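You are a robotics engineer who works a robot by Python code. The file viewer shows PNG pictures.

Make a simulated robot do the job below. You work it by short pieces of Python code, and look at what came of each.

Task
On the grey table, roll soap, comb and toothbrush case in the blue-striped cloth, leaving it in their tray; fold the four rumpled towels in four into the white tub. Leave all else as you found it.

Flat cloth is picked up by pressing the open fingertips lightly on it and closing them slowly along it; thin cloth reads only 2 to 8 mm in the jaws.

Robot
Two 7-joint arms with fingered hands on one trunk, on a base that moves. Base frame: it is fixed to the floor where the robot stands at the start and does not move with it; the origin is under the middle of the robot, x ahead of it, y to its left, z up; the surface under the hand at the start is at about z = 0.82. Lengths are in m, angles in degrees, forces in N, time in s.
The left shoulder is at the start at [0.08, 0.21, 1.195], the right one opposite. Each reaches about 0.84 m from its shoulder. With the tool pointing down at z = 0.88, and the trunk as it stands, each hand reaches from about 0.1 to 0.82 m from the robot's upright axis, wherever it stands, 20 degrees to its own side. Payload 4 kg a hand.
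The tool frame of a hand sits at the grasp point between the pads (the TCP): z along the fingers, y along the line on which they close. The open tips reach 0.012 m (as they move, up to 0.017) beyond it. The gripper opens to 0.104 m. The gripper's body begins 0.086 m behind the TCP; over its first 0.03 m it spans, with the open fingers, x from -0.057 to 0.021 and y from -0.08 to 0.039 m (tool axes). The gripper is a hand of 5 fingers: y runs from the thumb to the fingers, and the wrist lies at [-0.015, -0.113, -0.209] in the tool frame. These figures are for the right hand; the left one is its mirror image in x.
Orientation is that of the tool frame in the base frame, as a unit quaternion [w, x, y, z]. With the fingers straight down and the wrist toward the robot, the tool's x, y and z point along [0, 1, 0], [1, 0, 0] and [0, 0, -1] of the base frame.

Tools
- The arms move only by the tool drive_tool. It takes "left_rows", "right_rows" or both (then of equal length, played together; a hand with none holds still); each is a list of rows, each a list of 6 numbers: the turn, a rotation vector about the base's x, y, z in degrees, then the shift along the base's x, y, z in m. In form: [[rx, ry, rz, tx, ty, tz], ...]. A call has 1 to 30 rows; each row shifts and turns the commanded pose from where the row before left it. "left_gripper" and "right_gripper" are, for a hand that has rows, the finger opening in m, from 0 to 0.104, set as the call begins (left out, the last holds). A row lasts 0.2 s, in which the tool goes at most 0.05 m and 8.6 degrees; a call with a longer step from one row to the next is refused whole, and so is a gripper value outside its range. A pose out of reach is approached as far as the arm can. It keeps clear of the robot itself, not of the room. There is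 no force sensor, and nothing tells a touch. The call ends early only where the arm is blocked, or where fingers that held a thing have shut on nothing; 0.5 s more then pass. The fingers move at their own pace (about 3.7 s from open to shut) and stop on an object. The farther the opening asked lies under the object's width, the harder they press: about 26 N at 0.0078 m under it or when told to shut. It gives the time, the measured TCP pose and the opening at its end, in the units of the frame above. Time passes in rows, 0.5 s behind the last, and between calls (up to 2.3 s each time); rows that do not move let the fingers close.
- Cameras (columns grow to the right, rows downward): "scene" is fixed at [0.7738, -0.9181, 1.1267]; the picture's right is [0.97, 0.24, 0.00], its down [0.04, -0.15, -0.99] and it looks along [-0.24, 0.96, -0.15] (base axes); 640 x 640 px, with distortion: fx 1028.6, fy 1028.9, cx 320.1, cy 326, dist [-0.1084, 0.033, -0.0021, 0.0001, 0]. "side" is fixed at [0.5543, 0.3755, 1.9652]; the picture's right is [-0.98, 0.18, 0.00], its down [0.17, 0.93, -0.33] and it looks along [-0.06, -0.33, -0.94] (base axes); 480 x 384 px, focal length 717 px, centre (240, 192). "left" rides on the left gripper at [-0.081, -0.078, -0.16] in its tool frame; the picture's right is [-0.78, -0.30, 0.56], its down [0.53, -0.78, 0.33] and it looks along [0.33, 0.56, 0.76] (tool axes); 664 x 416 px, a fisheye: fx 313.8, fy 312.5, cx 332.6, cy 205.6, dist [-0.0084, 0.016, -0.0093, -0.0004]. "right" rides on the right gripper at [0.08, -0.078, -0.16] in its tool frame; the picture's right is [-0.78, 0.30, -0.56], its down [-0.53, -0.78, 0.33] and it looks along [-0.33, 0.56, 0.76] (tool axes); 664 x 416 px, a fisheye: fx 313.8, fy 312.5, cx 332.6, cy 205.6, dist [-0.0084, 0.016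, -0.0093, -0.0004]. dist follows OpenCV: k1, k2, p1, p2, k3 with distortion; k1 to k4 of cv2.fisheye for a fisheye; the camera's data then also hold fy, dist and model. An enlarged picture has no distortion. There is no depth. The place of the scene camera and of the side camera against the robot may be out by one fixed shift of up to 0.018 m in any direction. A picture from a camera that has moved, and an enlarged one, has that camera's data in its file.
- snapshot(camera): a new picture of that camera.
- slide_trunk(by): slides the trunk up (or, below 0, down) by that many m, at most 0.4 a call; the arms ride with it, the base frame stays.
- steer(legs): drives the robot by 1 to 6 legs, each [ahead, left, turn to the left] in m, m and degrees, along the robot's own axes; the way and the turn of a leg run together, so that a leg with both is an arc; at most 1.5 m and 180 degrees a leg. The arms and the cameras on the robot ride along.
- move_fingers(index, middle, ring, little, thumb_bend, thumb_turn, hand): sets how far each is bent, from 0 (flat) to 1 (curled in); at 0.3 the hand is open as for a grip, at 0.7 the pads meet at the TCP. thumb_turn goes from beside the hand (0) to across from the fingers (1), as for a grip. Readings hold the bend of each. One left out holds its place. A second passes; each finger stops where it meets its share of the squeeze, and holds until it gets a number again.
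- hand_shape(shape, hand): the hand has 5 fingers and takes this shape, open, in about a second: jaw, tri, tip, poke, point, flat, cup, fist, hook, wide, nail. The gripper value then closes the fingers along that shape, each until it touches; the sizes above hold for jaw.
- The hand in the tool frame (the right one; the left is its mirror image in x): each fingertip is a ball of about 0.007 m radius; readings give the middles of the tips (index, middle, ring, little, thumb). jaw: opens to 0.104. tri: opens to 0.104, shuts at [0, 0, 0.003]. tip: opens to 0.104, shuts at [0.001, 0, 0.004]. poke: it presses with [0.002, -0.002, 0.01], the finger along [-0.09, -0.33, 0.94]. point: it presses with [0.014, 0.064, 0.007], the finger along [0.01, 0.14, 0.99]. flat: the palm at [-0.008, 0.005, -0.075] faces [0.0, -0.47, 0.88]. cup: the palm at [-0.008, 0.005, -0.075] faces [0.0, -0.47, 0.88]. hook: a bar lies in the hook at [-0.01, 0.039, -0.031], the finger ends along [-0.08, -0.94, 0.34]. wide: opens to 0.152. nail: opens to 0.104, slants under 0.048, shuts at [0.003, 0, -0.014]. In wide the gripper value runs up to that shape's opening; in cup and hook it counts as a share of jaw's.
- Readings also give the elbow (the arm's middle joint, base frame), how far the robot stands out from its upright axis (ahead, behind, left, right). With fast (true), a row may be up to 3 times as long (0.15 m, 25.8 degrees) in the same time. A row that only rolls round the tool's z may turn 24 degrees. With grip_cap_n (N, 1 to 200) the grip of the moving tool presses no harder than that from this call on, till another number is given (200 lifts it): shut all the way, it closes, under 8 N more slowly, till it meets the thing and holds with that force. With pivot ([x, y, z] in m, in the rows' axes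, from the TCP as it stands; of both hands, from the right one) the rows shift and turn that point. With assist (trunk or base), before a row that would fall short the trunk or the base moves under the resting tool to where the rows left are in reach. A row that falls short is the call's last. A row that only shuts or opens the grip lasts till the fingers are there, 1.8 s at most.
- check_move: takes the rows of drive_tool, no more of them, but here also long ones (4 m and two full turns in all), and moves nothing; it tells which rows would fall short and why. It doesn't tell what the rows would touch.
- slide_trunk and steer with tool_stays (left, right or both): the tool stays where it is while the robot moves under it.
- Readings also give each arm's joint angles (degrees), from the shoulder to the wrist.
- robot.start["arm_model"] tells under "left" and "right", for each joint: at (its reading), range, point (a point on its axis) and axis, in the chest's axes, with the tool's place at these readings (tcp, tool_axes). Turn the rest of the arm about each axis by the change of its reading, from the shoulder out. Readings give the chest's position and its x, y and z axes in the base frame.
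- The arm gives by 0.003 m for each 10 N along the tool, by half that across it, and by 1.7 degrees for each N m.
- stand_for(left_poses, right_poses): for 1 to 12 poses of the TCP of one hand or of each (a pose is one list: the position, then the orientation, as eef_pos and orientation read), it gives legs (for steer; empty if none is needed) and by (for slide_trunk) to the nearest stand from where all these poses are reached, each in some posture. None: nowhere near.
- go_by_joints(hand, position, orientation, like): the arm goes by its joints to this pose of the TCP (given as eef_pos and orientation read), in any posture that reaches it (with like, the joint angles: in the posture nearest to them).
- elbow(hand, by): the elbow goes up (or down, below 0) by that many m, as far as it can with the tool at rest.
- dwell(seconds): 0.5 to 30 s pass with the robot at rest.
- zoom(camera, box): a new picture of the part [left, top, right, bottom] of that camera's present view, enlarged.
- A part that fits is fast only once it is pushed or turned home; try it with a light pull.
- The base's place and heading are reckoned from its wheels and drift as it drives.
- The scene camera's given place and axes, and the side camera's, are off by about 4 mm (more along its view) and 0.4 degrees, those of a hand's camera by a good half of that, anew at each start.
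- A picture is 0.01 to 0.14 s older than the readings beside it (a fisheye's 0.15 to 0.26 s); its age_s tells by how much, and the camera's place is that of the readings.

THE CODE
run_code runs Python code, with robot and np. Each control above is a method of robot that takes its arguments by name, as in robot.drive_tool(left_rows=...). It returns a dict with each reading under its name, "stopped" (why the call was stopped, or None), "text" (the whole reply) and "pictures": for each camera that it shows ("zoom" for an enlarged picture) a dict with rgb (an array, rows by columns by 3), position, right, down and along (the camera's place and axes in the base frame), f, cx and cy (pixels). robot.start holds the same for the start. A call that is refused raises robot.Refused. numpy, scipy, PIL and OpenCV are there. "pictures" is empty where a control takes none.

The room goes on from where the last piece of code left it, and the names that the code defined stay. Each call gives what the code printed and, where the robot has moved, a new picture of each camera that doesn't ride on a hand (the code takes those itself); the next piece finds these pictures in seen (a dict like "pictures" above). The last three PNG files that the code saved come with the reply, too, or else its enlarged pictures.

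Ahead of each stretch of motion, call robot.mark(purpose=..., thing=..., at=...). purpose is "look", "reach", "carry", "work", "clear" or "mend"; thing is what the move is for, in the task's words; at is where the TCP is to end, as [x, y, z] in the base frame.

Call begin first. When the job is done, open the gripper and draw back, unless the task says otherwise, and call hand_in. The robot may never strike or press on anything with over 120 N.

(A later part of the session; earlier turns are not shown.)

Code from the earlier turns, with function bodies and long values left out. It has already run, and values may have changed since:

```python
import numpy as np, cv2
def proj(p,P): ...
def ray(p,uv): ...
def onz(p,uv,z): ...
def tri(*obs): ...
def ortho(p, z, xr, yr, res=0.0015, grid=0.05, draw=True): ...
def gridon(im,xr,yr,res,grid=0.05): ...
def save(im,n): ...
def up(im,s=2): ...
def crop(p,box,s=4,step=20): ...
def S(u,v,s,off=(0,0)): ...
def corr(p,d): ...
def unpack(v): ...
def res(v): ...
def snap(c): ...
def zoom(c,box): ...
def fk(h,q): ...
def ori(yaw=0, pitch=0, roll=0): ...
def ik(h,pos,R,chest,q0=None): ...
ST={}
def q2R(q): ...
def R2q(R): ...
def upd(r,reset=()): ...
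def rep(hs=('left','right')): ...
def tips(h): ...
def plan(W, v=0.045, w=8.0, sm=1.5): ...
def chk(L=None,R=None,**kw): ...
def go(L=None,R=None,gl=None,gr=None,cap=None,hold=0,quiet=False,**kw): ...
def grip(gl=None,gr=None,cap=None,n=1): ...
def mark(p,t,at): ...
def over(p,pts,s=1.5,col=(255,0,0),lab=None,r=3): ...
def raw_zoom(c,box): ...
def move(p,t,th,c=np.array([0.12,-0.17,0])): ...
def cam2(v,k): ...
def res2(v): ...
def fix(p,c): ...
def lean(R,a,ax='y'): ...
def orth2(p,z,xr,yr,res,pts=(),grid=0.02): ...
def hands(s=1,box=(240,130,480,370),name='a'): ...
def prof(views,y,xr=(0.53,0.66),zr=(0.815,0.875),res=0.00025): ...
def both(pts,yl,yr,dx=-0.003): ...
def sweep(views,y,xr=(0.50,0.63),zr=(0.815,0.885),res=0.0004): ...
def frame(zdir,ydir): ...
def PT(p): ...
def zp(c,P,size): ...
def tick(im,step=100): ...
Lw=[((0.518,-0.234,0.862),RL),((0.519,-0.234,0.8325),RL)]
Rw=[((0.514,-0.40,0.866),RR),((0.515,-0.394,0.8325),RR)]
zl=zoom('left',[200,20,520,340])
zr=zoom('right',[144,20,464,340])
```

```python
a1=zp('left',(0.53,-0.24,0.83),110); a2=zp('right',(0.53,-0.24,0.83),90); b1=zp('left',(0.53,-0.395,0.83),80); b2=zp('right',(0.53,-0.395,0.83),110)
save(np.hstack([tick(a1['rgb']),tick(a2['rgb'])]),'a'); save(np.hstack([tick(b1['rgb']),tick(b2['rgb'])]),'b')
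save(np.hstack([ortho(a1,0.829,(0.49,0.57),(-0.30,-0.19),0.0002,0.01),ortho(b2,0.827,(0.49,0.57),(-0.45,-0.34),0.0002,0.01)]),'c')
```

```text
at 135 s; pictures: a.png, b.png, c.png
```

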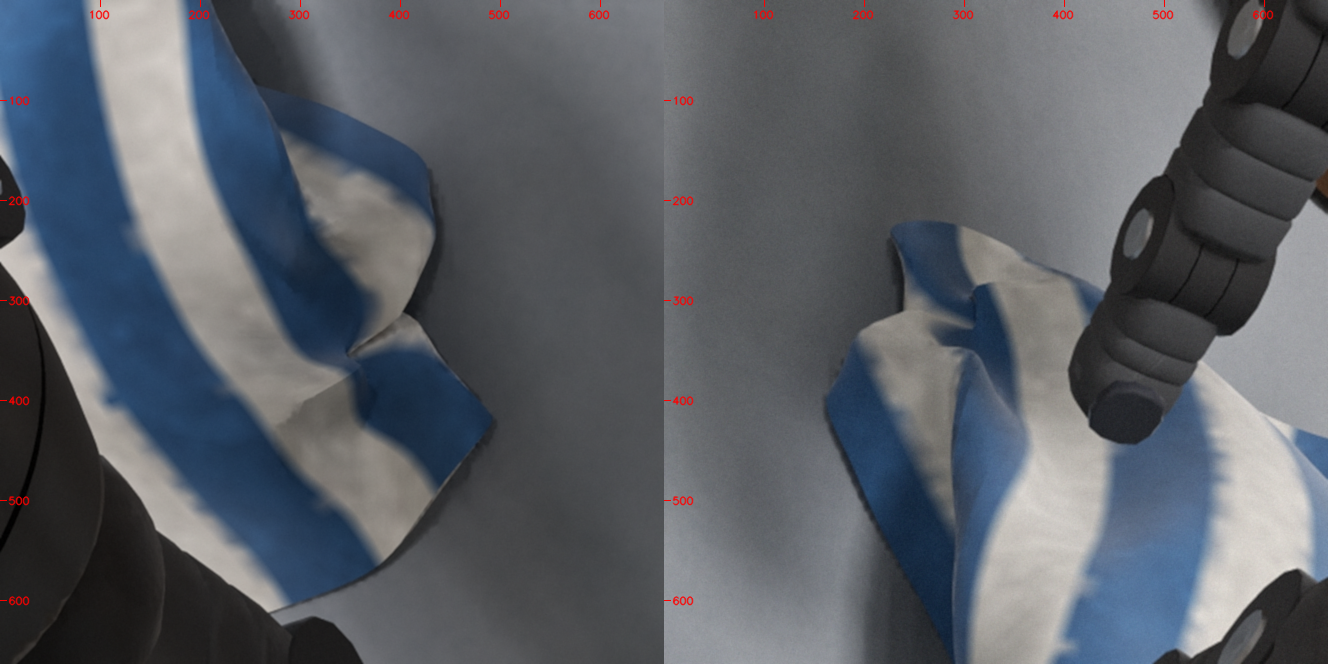

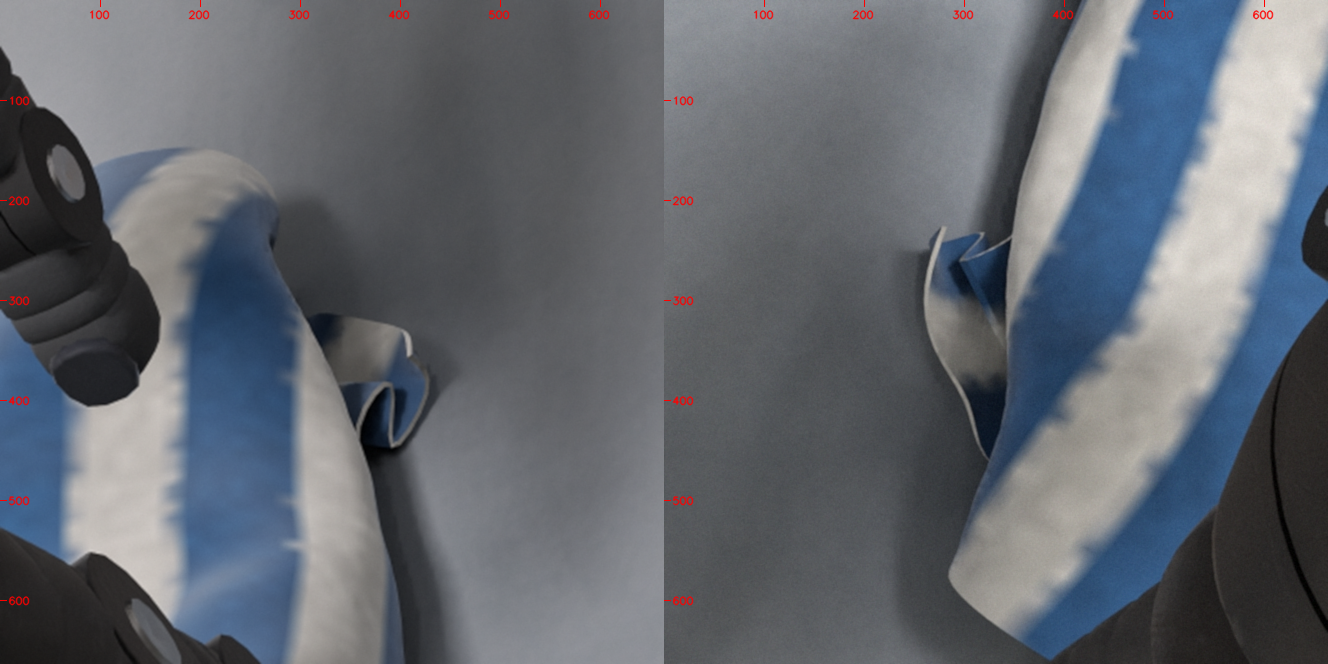

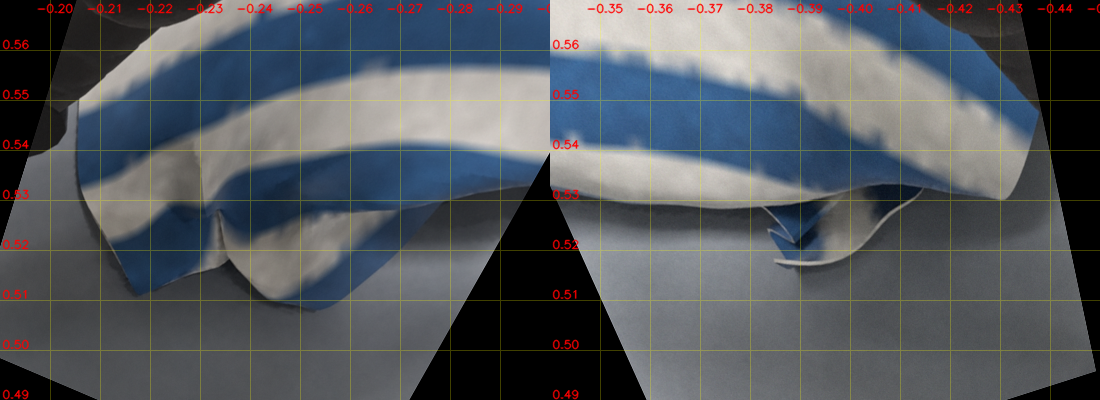

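```python
Lw=[((0.524,-0.238,0.858),ori(-90,2)),((0.524,-0.238,0.829),None)]
Rw=[((0.524,-0.395,0.858),ori(86,2)),((0.526,-0.395,0.828),None)]
go(L=Lw,R=Rw,v=[0.003,0.011],gl=0.028,gr=0.028)
print(tips('left')[[0,4]].round(4)); print(tips('right')[[0,4]].round(4))
z1=hands(name='a')
grip(gl=0.0,gr=0.0,cap=22,n=5)
print(tips('left')[[0,4]].round(4)); print(tips('right')[[0,4]].round(4))
z2_=hands(name='b')
```

```text
left [ 0.5206 -0.2366  0.834 ] err mm [-3.4  1.4  5. ] deg [-0.2  0.   0.2] open 0.028 q [20, 40, -69, 88, 62, -70, -39] elb [0.369, 0.124, 0.962]
right [ 0.5251 -0.3924  0.8326] err mm [-0.9  2.6  4.6] deg [-0.2 -0.  -0.1] open 0.0302 q [72, 47, -81, 91, 84, -85, -73] elb [0.245, -0.59, 0.989]
[[ 0.5202 -0.2582  0.8309]
 [ 0.5209 -0.2146  0.8299]]
[[ 0.5267 -0.3712  0.8301]
 [ 0.524  -0.4143  0.8291]]
left [ 0.5199 -0.2366  0.8334] err mm [-4.1  1.4  4.4] deg [-0.3  0.2  0.1] open 0.0 q [20, 40, -69, 88, 62, -70, -39] elb [0.369, 0.124, 0.961]
right [ 0.5249 -0.3917  0.8306] err mm [-1.1  3.3  2.6] deg [ 0.1  0.1 -0. ] open 0.0053 q [73, 47, -82, 91, 84, -85, -73] elb [0.244, -0.59, 0.987]
[[ 0.5168 -0.2364  0.8299]
 [ 0.5252 -0.2328  0.8303]]
[[ 0.5233 -0.3872  0.8293]
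 [ 0.5254 -0.3959  0.8292]]
at 145 s; pictures: scene, side, a.png, b.png
```

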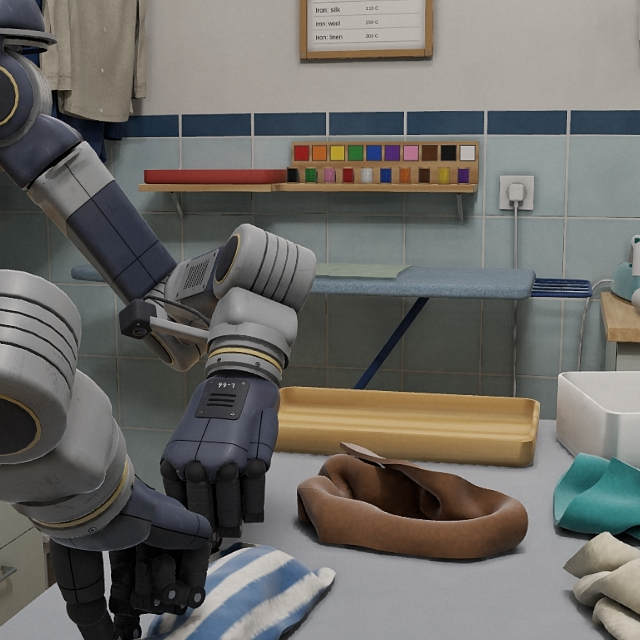

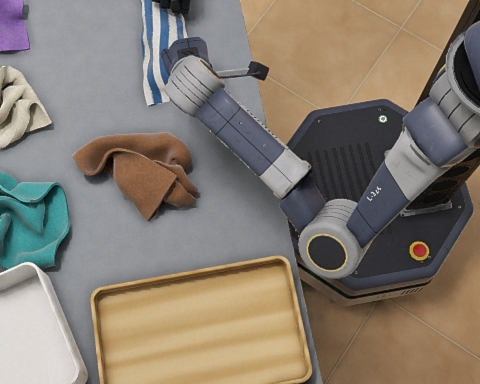

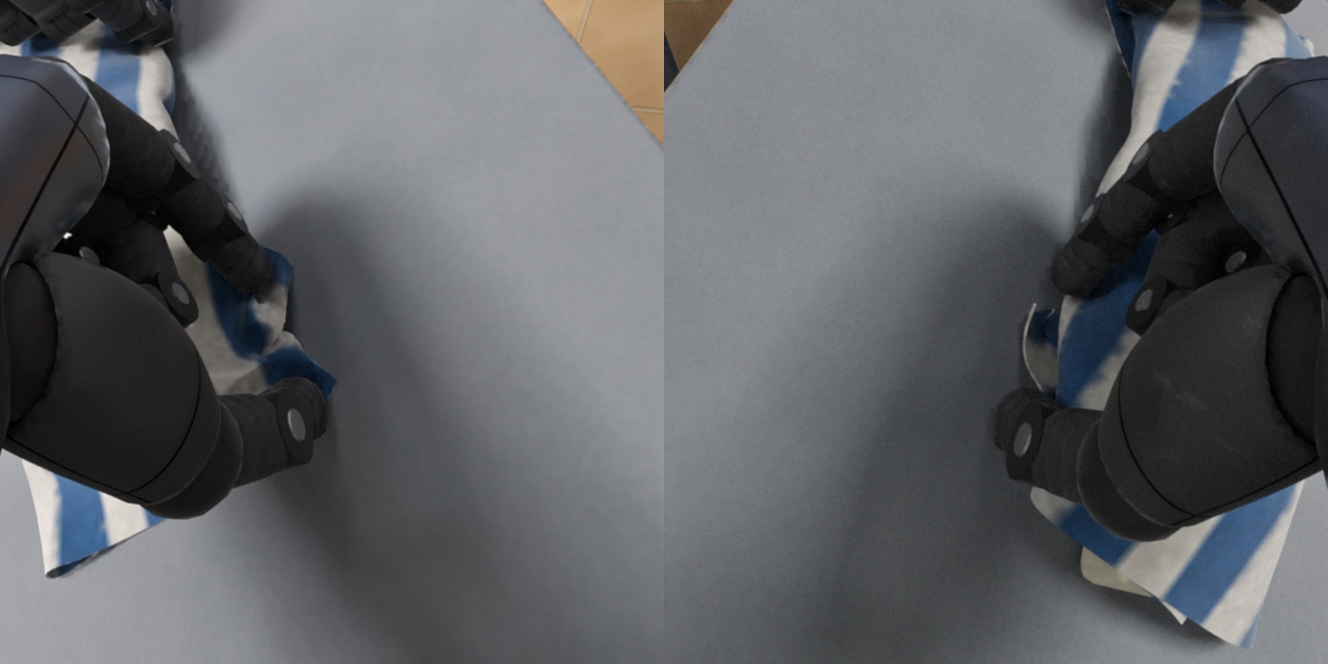

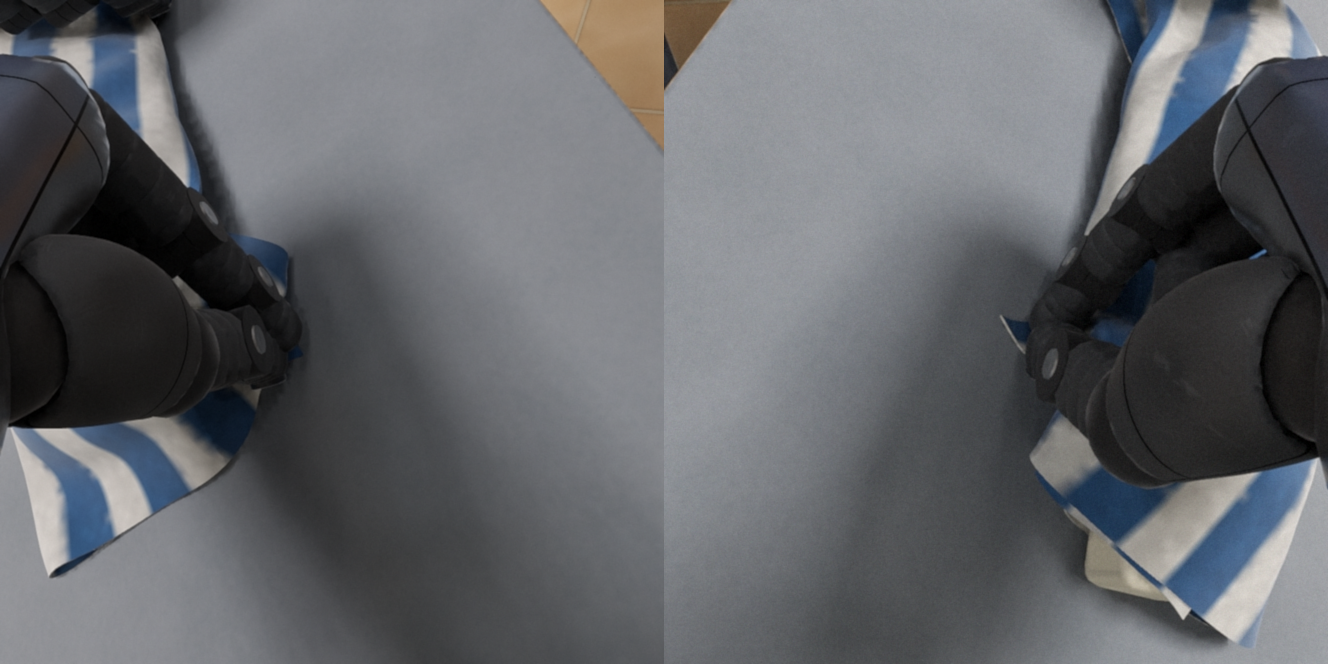

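```python
go(L=[((0.519,-0.234,0.855),None),((0.53,-0.226,0.885),ori(-86,0))],R=[((0.519,-0.40,0.855),None),((0.53,-0.418,0.888),ori(84,0))],v=0.014)
print(tips('left')[[0,4]].round(4)); print(tips('right')[[0,4]].round(4))
z2_=hands(name='b',box=(200,60,520,380))
```

```text
t: 146.8
left_eef_pos: [0.5242, -0.2272, 0.8784]
left_orientation: [0.006, 1.0, 0.025, -0.001]
left_opening: 0.0
left_shape: tip
left_bend: [0.73, 0.95, 0.97, 0.98, 0.7, 1.0]
left_fingertips: [[-0.0042, -0.0055, 0.0005], [0.0093, -0.0042, -0.0502], [0.0251, -0.0069, -0.0584], [0.0357, -0.0082, -0.0638], [0.0071, 0.0004, 0.0]]
left_joint angles: [19.4, 44.5, -66.1, 93.7, 61.9, -76.5, -30.4]
left_elbow: [0.385, 0.128, 0.975]
right_eef_pos: [0.5269, -0.4111, 0.8815]
right_orientation: [-0.001, 0.047, 0.999, 0.005]
right_opening: 0.0
right_shape: tip
right_bend: [0.68, 0.95, 0.97, 0.98, 0.7, 1.0]

STOPPED stopped in row 6 (right hand): the held thing left the tool; the commanded pose is now the measured one
left [ 0.5242 -0.2272  0.8784] err mm [-5.8 -1.2 -6.6] deg [-0.7  0.1 -1.1] open 0.0 q [19, 44, -66, 94, 62, -76, -30] elb [0.385, 0.128, 0.975]
right [ 0.5269 -0.4111  0.8815] err mm [-3.1  6.9 -6.5] deg [0.6 0.1 0.6] open 0.0 q [72, 53, -77, 95, 88, -90, -67] elb [0.251, -0.609, 1.01]
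Traceback (most recent call last):
  File "code61", line 2, in <module>
    go(L=[((0.519,-0.234,0.855),None),((0.53,-0.226,0.885),ori(-86,0))],R=[((0.519,-0.40,0.855),None),((0.53,-0.418,0.888),ori(84,0))],v=0.014)
    ~~^^^^^^^^^^^^^^^^^^^^^^^^^^^^^^^^^^^^^^^^^^^^^^^^^^^^^^^^^^^^^^^^^^^^^^^^^^^^^^^^^^^^^^^^^^^^^^^^^^^^^^^^^^^^^^^^^^^^^^^^^^^^^^^^^^^^^^^^^
  File "code11", line 54, in go
    print(r['text'][:600]); rep(list(rows)); upd(r,reset=list(rows)); raise RuntimeError('stopped: %s'%r['stopped'])
                                                                      ^^^^^^^^^^^^^^^^^^^^^^^^^^^^^^^^^^^^^^^^^^^^^^
RuntimeError: stopped: stopped in row 6 (right hand): the held thing left the tool; the commanded pose is now the measured one
at 147 s; pictures: scene, side
```

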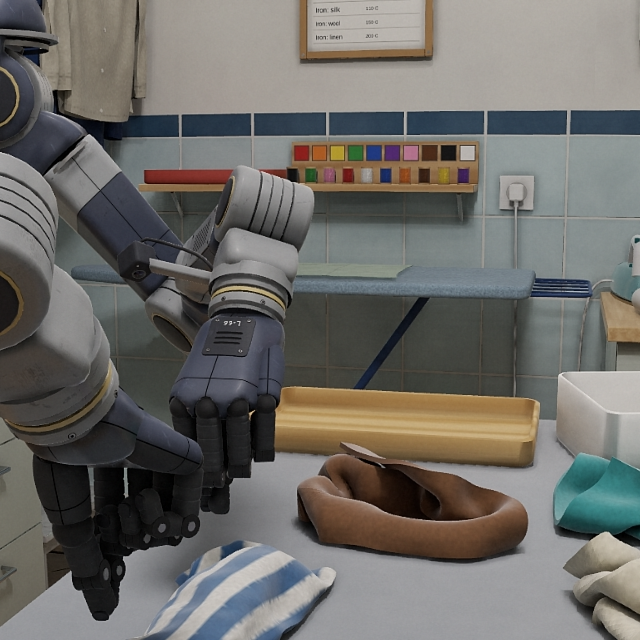

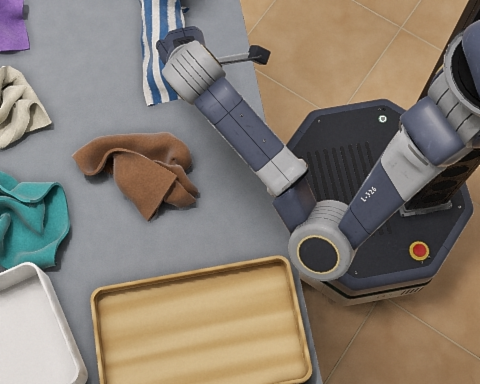

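```python
print(ST['right_fingertips'])
a1=zp('left',(0.53,-0.24,0.83),130); a2=zp('right',(0.53,-0.24,0.83),90); b1=zp('left',(0.53,-0.395,0.83),90); b2=zp('right',(0.53,-0.395,0.83),130)
save(np.hstack([tick(a1['rgb']),tick(a2['rgb'])]),'a'); save(np.hstack([tick(b1['rgb']),tick(b2['rgb'])]),'b')
save(np.hstack([ortho(a1,0.829,(0.49,0.57),(-0.30,-0.19),0.0002,0.01),ortho(b2,0.827,(0.49,0.57),(-0.45,-0.34),0.0002,0.01)]),'c')
```

```text
[[0.0022, 0.0065, 0.0047], [-0.0087, -0.0024, -0.0502], [-0.0243, -0.0073, -0.0579], [-0.0357, -0.0084, -0.0645], [-0.0016, -0.0037, 0.0028]]
at 147 s; pictures: a.png, b.png, c.png
```

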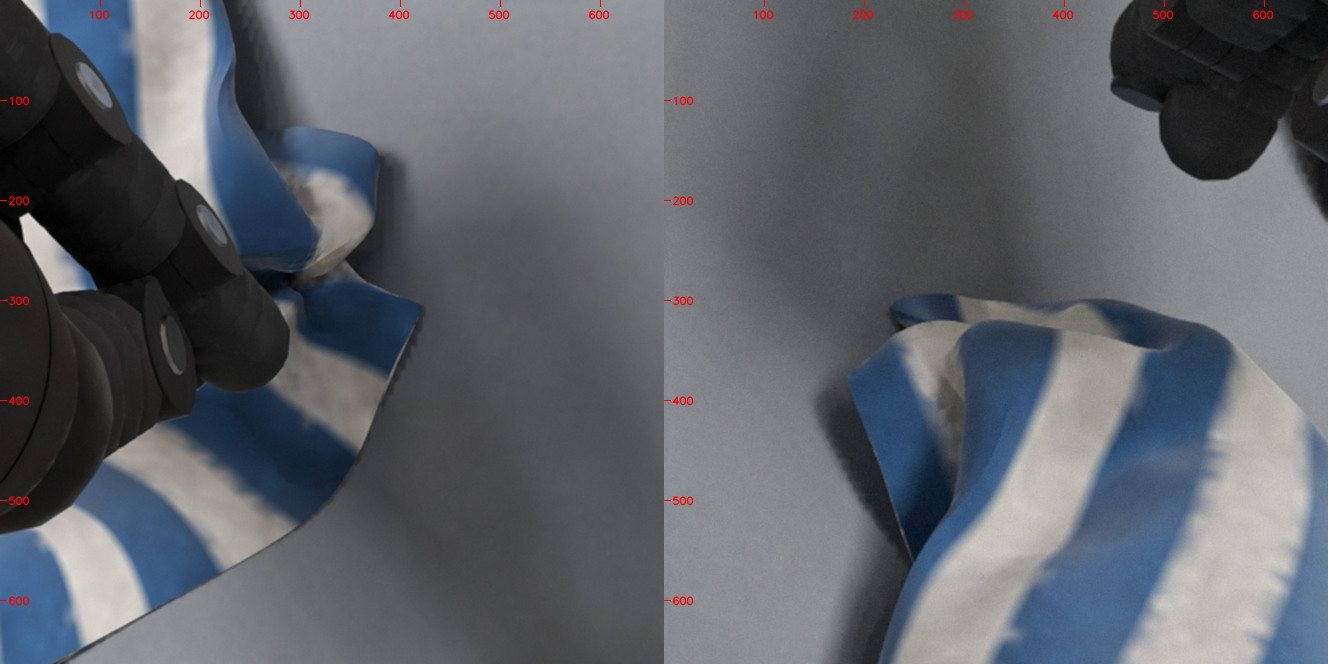

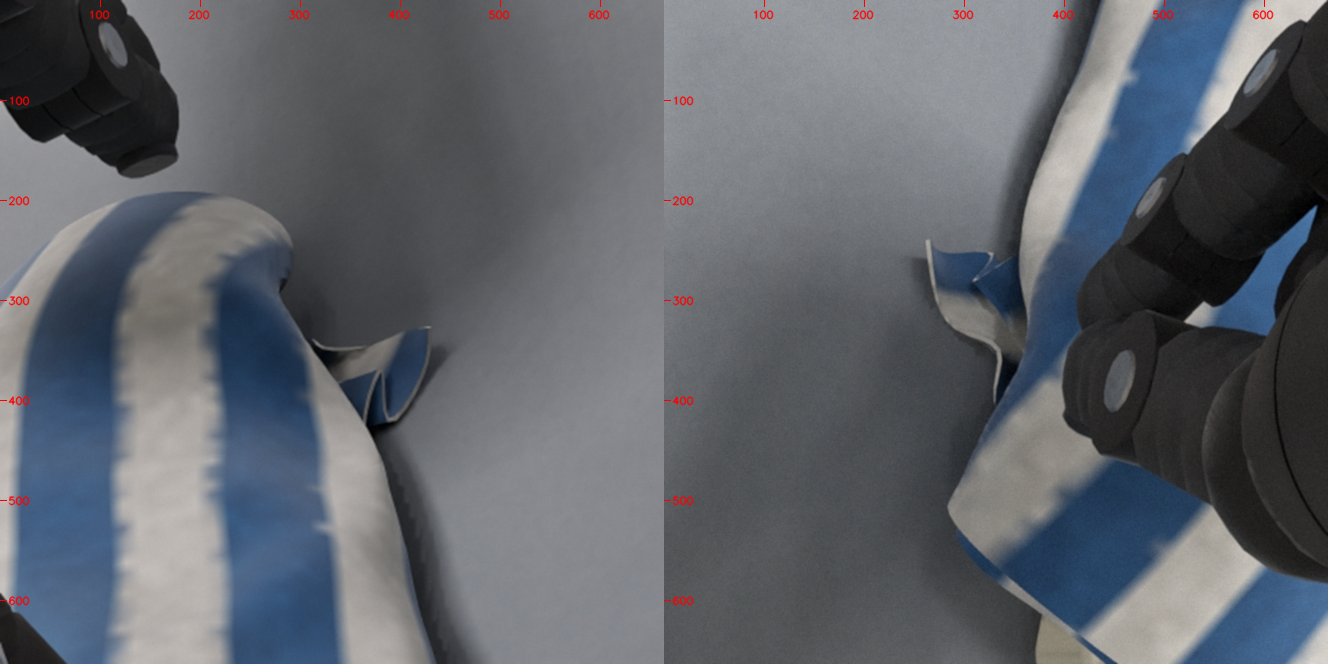

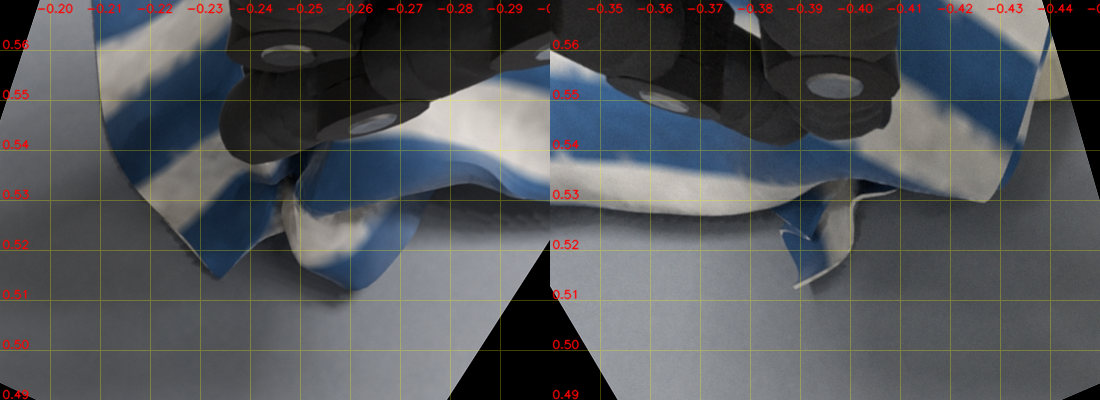

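```python
mark('mend','blue-striped cloth',[0.49,-0.24,0.83])
go(L=[((0.525,-0.247,0.856),ori(-90,2)),((0.525,-0.248,0.8295),None)],R=[((0.522,-0.398,0.856),ori(86,2)),((0.523,-0.398,0.829),None)],v=[0.012,0.011],gl=0.012,gr=0.003,cap=6)
go(L=[((0.490,-0.238,0.8295),None)],R=[((0.488,-0.422,0.829),None)],v=0.01)
go(L=[((0.492,-0.235,0.885),ori(-86,2))],R=[((0.49,-0.43,0.885),ori(84,2))],v=0.025,quiet=True)
zl=zoom('left',[200,60,500,360]); zr=zoom('right',[164,60,464,360]); save(np.hstack([zl['rgb'],zr['rgb']]),'a')
save(np.hstack([ortho(zl,0.824,(0.45,0.60),(-0.36,-0.17),0.0003,0.02),ortho(zr,0.824,(0.45,0.60),(-0.50,-0.30),0.0003,0.02)]),'c')
```

```text
left [ 0.5253 -0.2467  0.833 ] err mm [0.3 1.3 3.5] deg [ 0.1 -0.1  0.2] open 0.0118 q [17, 41, -67, 86, 61, -70, -38] elb [0.376, 0.115, 0.963]
right [ 0.5223 -0.3976  0.8327] err mm [-0.7  0.4  3.7] deg [-0.1 -0.  -0.2] open 0.0028 q [74, 47, -81, 91, 84, -86, -74] elb [0.24, -0.59, 0.987]
left [ 0.4915 -0.2381  0.8328] err mm [ 1.5 -0.1  3.3] deg [-0.2 -0.3  0.3] open 0.0104 q [22, 35, -71, 95, 57, -72, -36] elb [0.347, 0.124, 0.946]
right [ 0.4891 -0.4206  0.8322] err mm [1.1 1.4 3.2] deg [ 0.2 -0.  -0.2] open 0.0042 q [84, 46, -85, 96, 84, -89, -77] elb [0.202, -0.591, 0.983]
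at 152 s; pictures: scene, side, a.png, c.png
```

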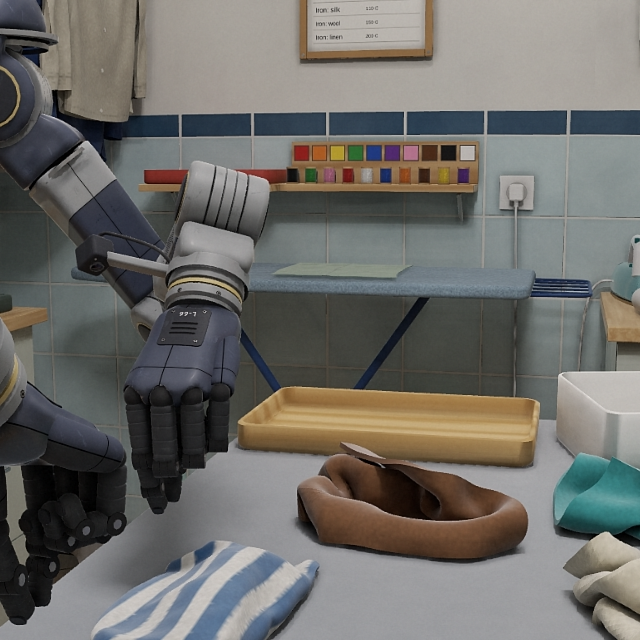

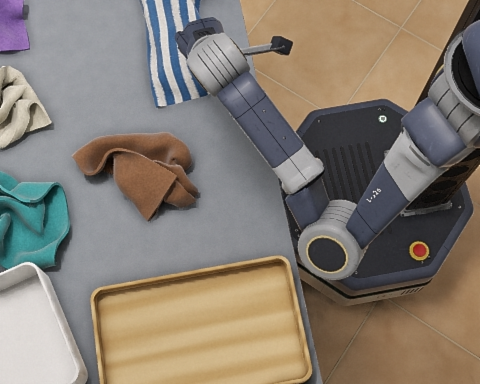

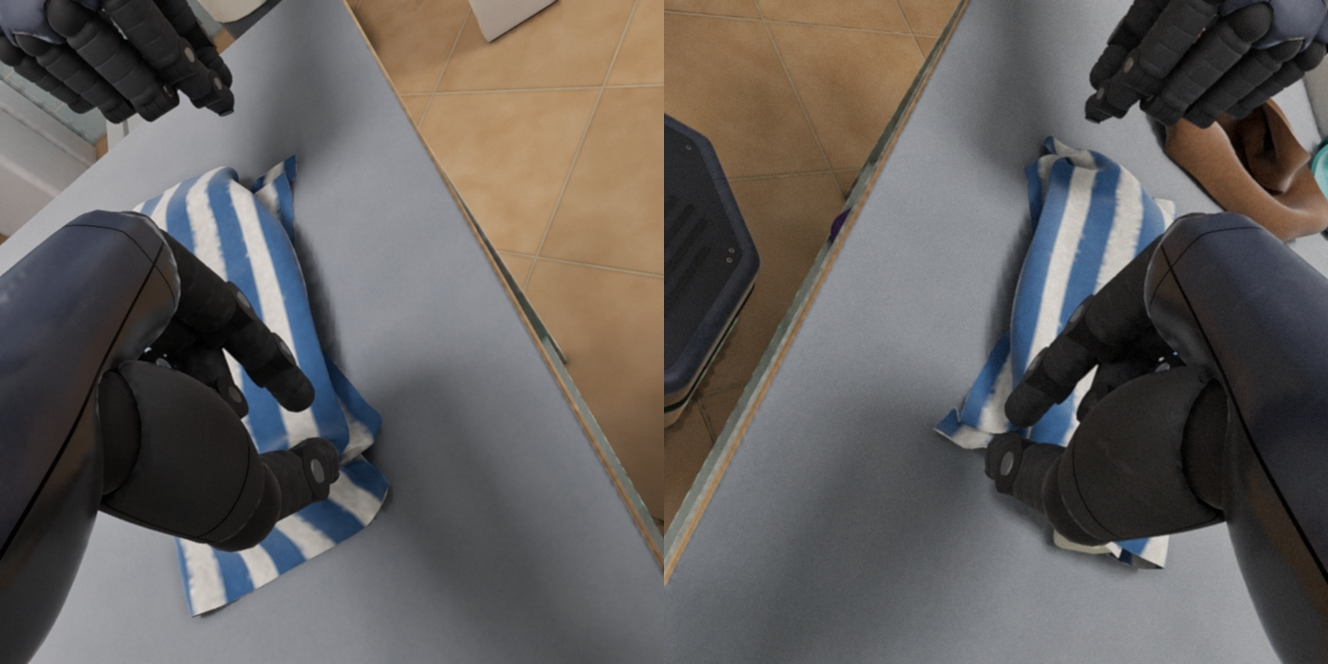

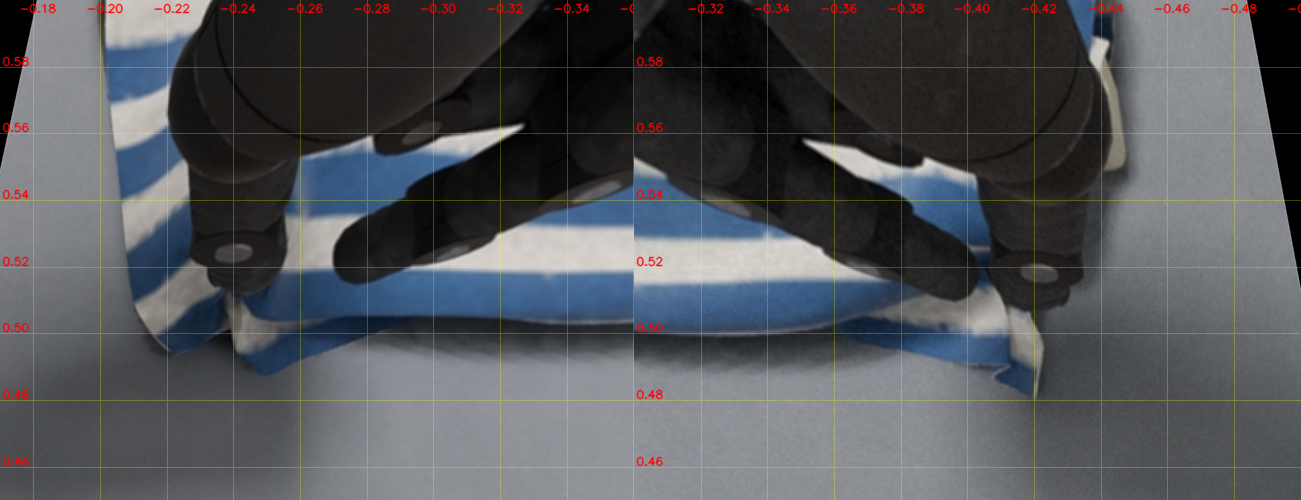

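```python
mark('mend','blue-striped cloth',[0.502,-0.243,0.829])
for h in ('left','right'):
    r=robot.hand_shape(shape='jaw',hand=h); upd(r)
go(L=[((0.503,-0.243,0.862),ori(-90,2.5)),((0.503,-0.243,0.8285),None)],R=[((0.499,-0.394,0.862),ori(88,2.5)),((0.499,-0.393,0.8285),None)],v=[0.0042,0.01],gl=0.036,gr=0.036)
print(tips('left').round(4)); print(tips('right').round(4))
z1=hands(name='a')
grip(gl=0.0,gr=0.0,cap=22,n=7)
z2_=hands(name='b')
```

```text
left [ 0.5021 -0.2426  0.8338] err mm [-0.9  0.4  5.3] deg [-0.  -0.1  0. ] open 0.037 q [20, 37, -69, 92, 59, -72, -37] elb [0.358, 0.1199, 0.951]
right [ 0.4985 -0.3918  0.8332] err mm [-0.5  1.2  4.7] deg [ 0.2 -0.4  0. ] open 0.0367 q [78, 45, -84, 96, 84, -87, -75] elb [0.221, -0.588, 0.981]
[[ 0.4956 -0.2676  0.8311]
 [ 0.5134 -0.2678  0.8308]
 [ 0.5296 -0.2677  0.8344]
 [ 0.5445 -0.2705  0.8479]
 [ 0.502  -0.2165  0.8306]]
[[ 0.4934 -0.3666  0.8305]
 [ 0.511  -0.3667  0.8302]
 [ 0.5269 -0.3665  0.8334]
 [ 0.5414 -0.3658  0.8463]
 [ 0.4977 -0.4179  0.8287]]
left [ 0.5037 -0.2421  0.8326] err mm [0.7 0.9 4.1] deg [-0.2 -0.1  0.1] open 0.0 q [20, 37, -69, 91, 59, -71, -37] elb [0.357, 0.12, 0.95]
right [ 0.4982 -0.3924  0.8325] err mm [-0.8  0.6  4. ] deg [ 0.  -0.1  0.1] open 0.0 q [78, 45, -84, 96, 84, -88, -74] elb [0.221, -0.588, 0.981]
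at 161 s; pictures: scene, side, a.png, b.png
```

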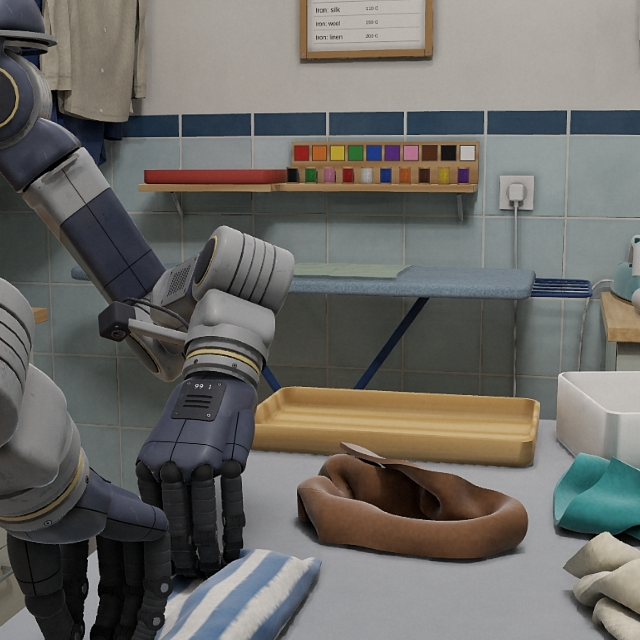

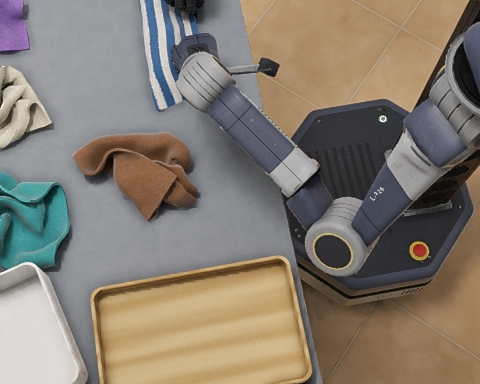

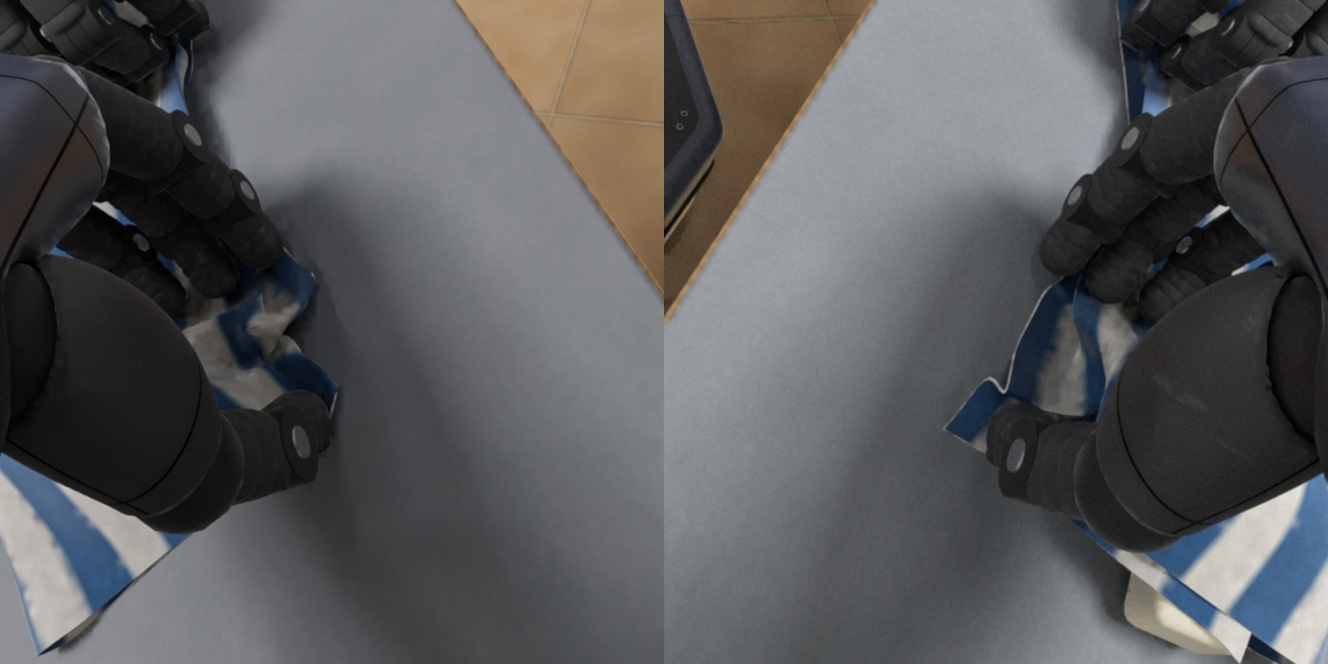

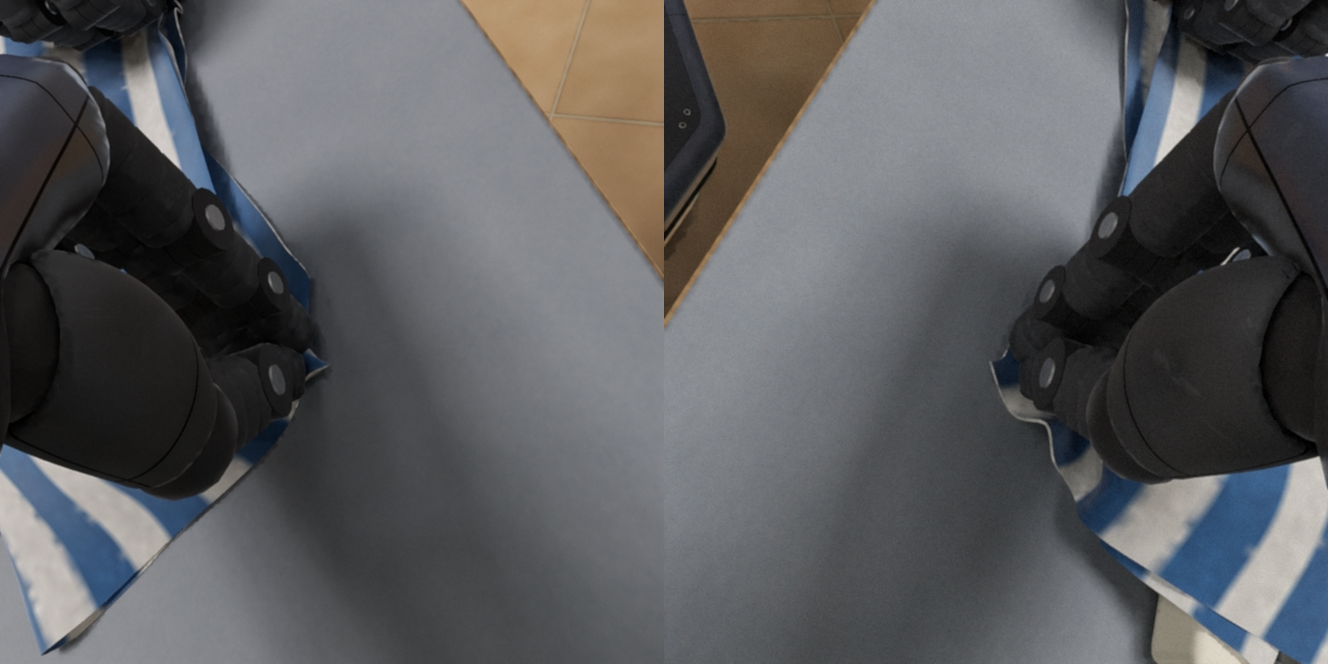

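```python
go(L=[((0.505,-0.238,0.86),None),((0.535,-0.232,0.905),ori(-86,0))],R=[((0.501,-0.402,0.86),None),((0.532,-0.418,0.905),ori(84,0))],v=0.018)
z2_=hands(name='b',box=(200,60,520,380))
```

```text
left [ 0.5348 -0.2316  0.9052] err mm [-0.2  0.4  0.2] deg [ 0.2  0.  -0.1] open 0.0 q [16, 49, -62, 93, 63, -79, -27] elb [0.405, 0.12, 0.989]
right [ 0.532  -0.4175  0.9054] err mm [0.  0.5 0.4] deg [0.1 0.1 0. ] open 0.0 q [71, 56, -74, 95, 90, -92, -65] elb [0.26, -0.615, 1.02]
at 164 s; pictures: scene, side, b.png
```

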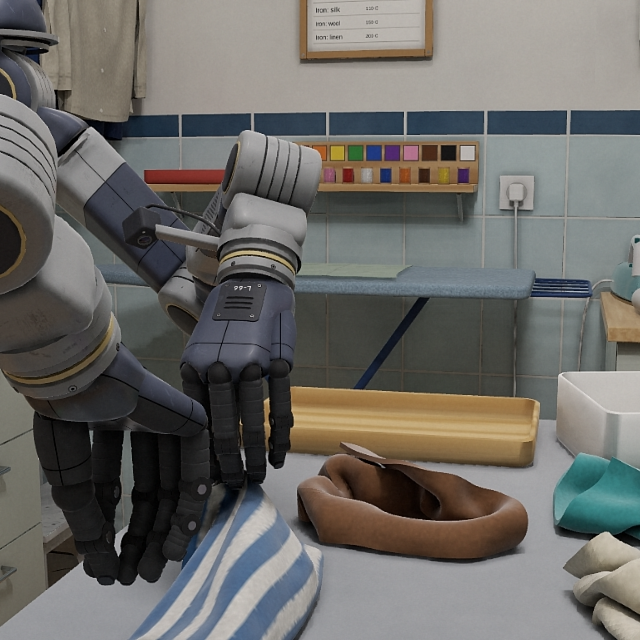

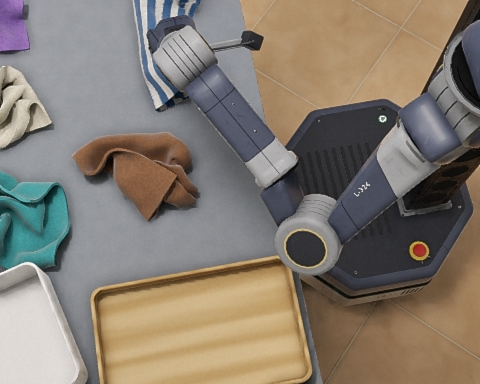

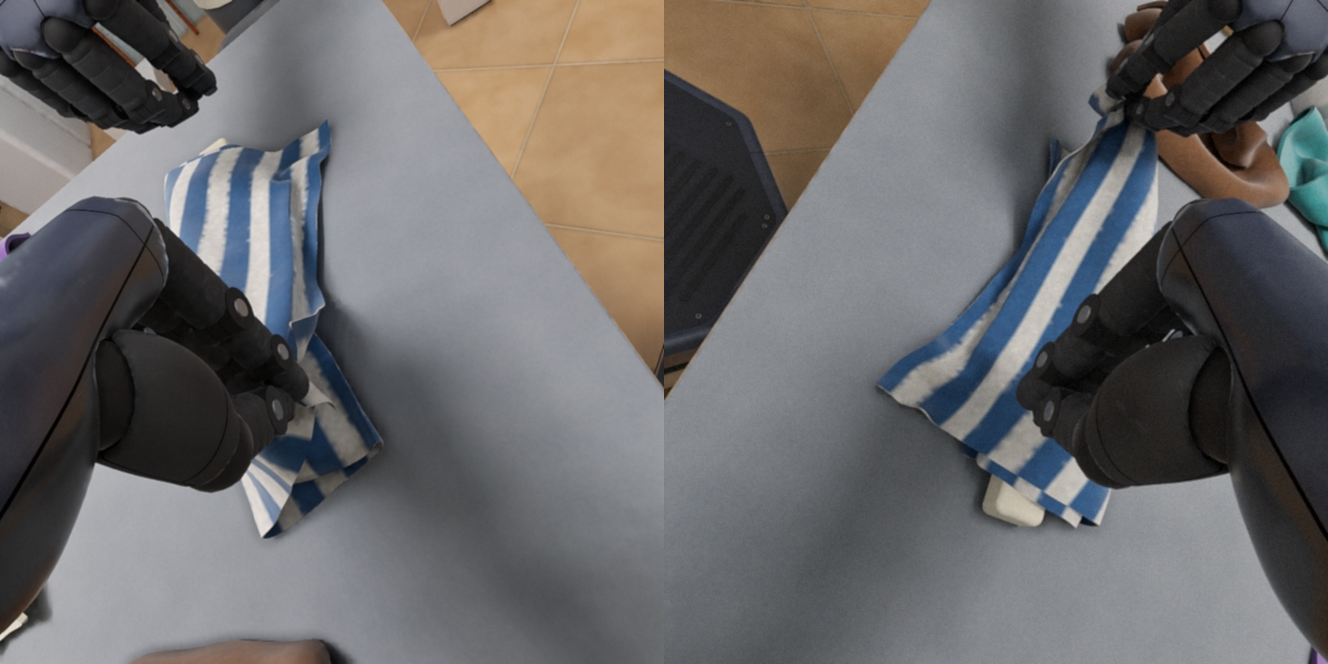

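```python
zl,zr=z2_
print(tri((zl,(328,122)),(zr,(877-664,386))))
b1=zp('left',(0.50,-0.40,0.83),100); b2=zp('right',(0.50,-0.40,0.83),150)
save(np.hstack([tick(b1['rgb']),tick(b2['rgb'])]),'b')
save(np.hstack([ortho(b1,0.824,(0.45,0.58),(-0.47,-0.30),0.0003,0.02),ortho(b2,0.824,(0.45,0.58),(-0.47,-0.30),0.0003,0.02)]),'c')
```

```text
(array([ 0.48655737, -0.41829551,  0.82443435]), [0.001, 0.001])
at 166 s; pictures: b.png, c.png
```

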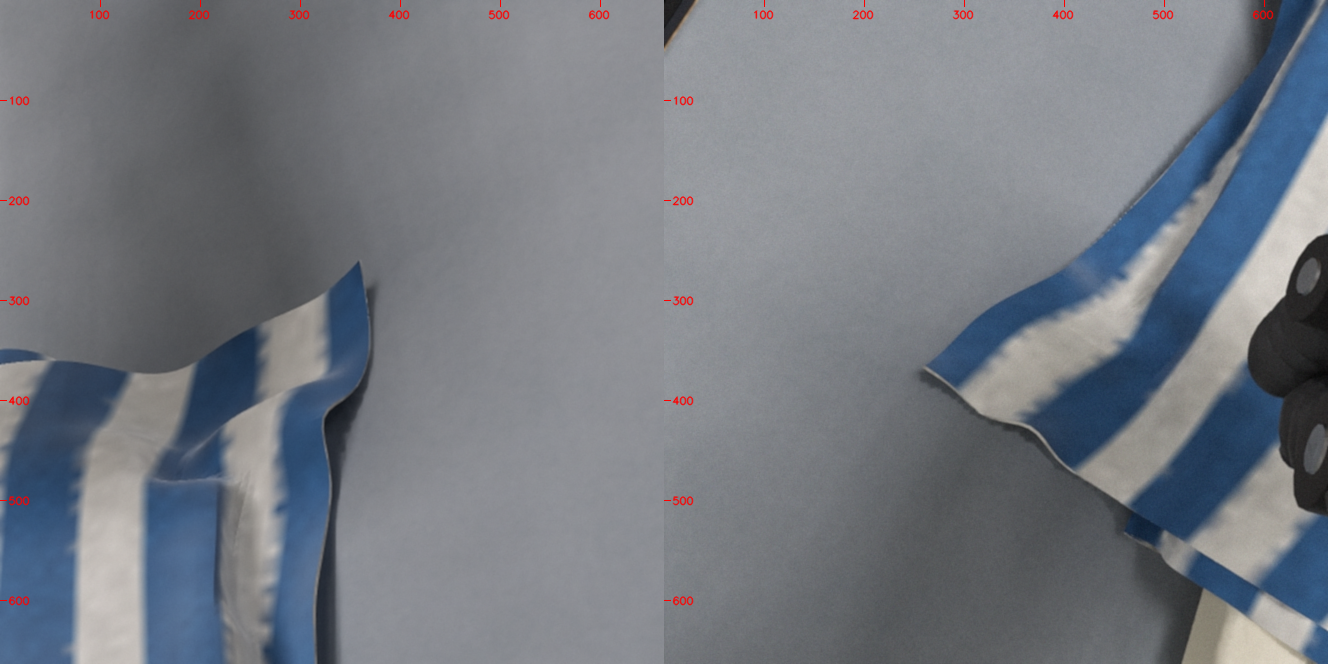

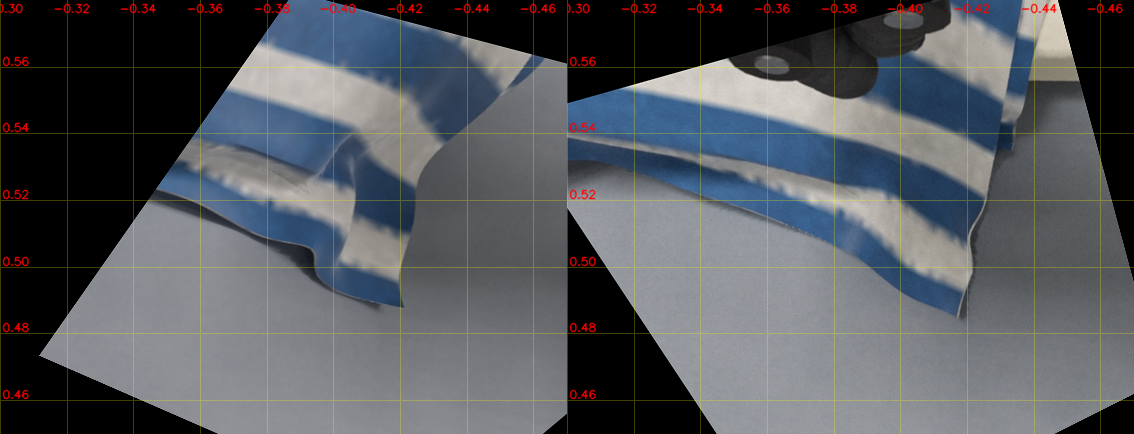

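```python
go(L=[((0.505,-0.234,0.885),None),((0.472,-0.24,0.85),None)],R=[((0.51,-0.405,0.89),None),((0.497,-0.39,0.872),ori(86,4))],v=0.014,gr=0.036)
b2=zp('right',(0.50,-0.39,0.83),170)
save(np.hstack([b2['rgb'][:560],np.pad(orth2(b2,0.824,(0.44,0.59),(-0.47,-0.30),0.0003,tips('right')),((0,60),(0,0),(0,0)))[:560]]),'c')
```

```text
left [ 0.4721 -0.2396  0.8506] err mm [0.1 0.4 0.6] deg [0.1 0.  0. ] open 0.0 q [22, 36, -73, 101, 52, -75, -25] elb [0.351, 0.124, 0.948]
right [ 0.4966 -0.3893  0.8719] err mm [-0.4  0.7 -0.1] deg [ 0.1 -0.1 -0.1] open 0.0364 q [79, 48, -81, 100, 88, -89, -68] elb [0.222, -0.596, 0.99]
at 168 s; pictures: scene, side, c.png
```

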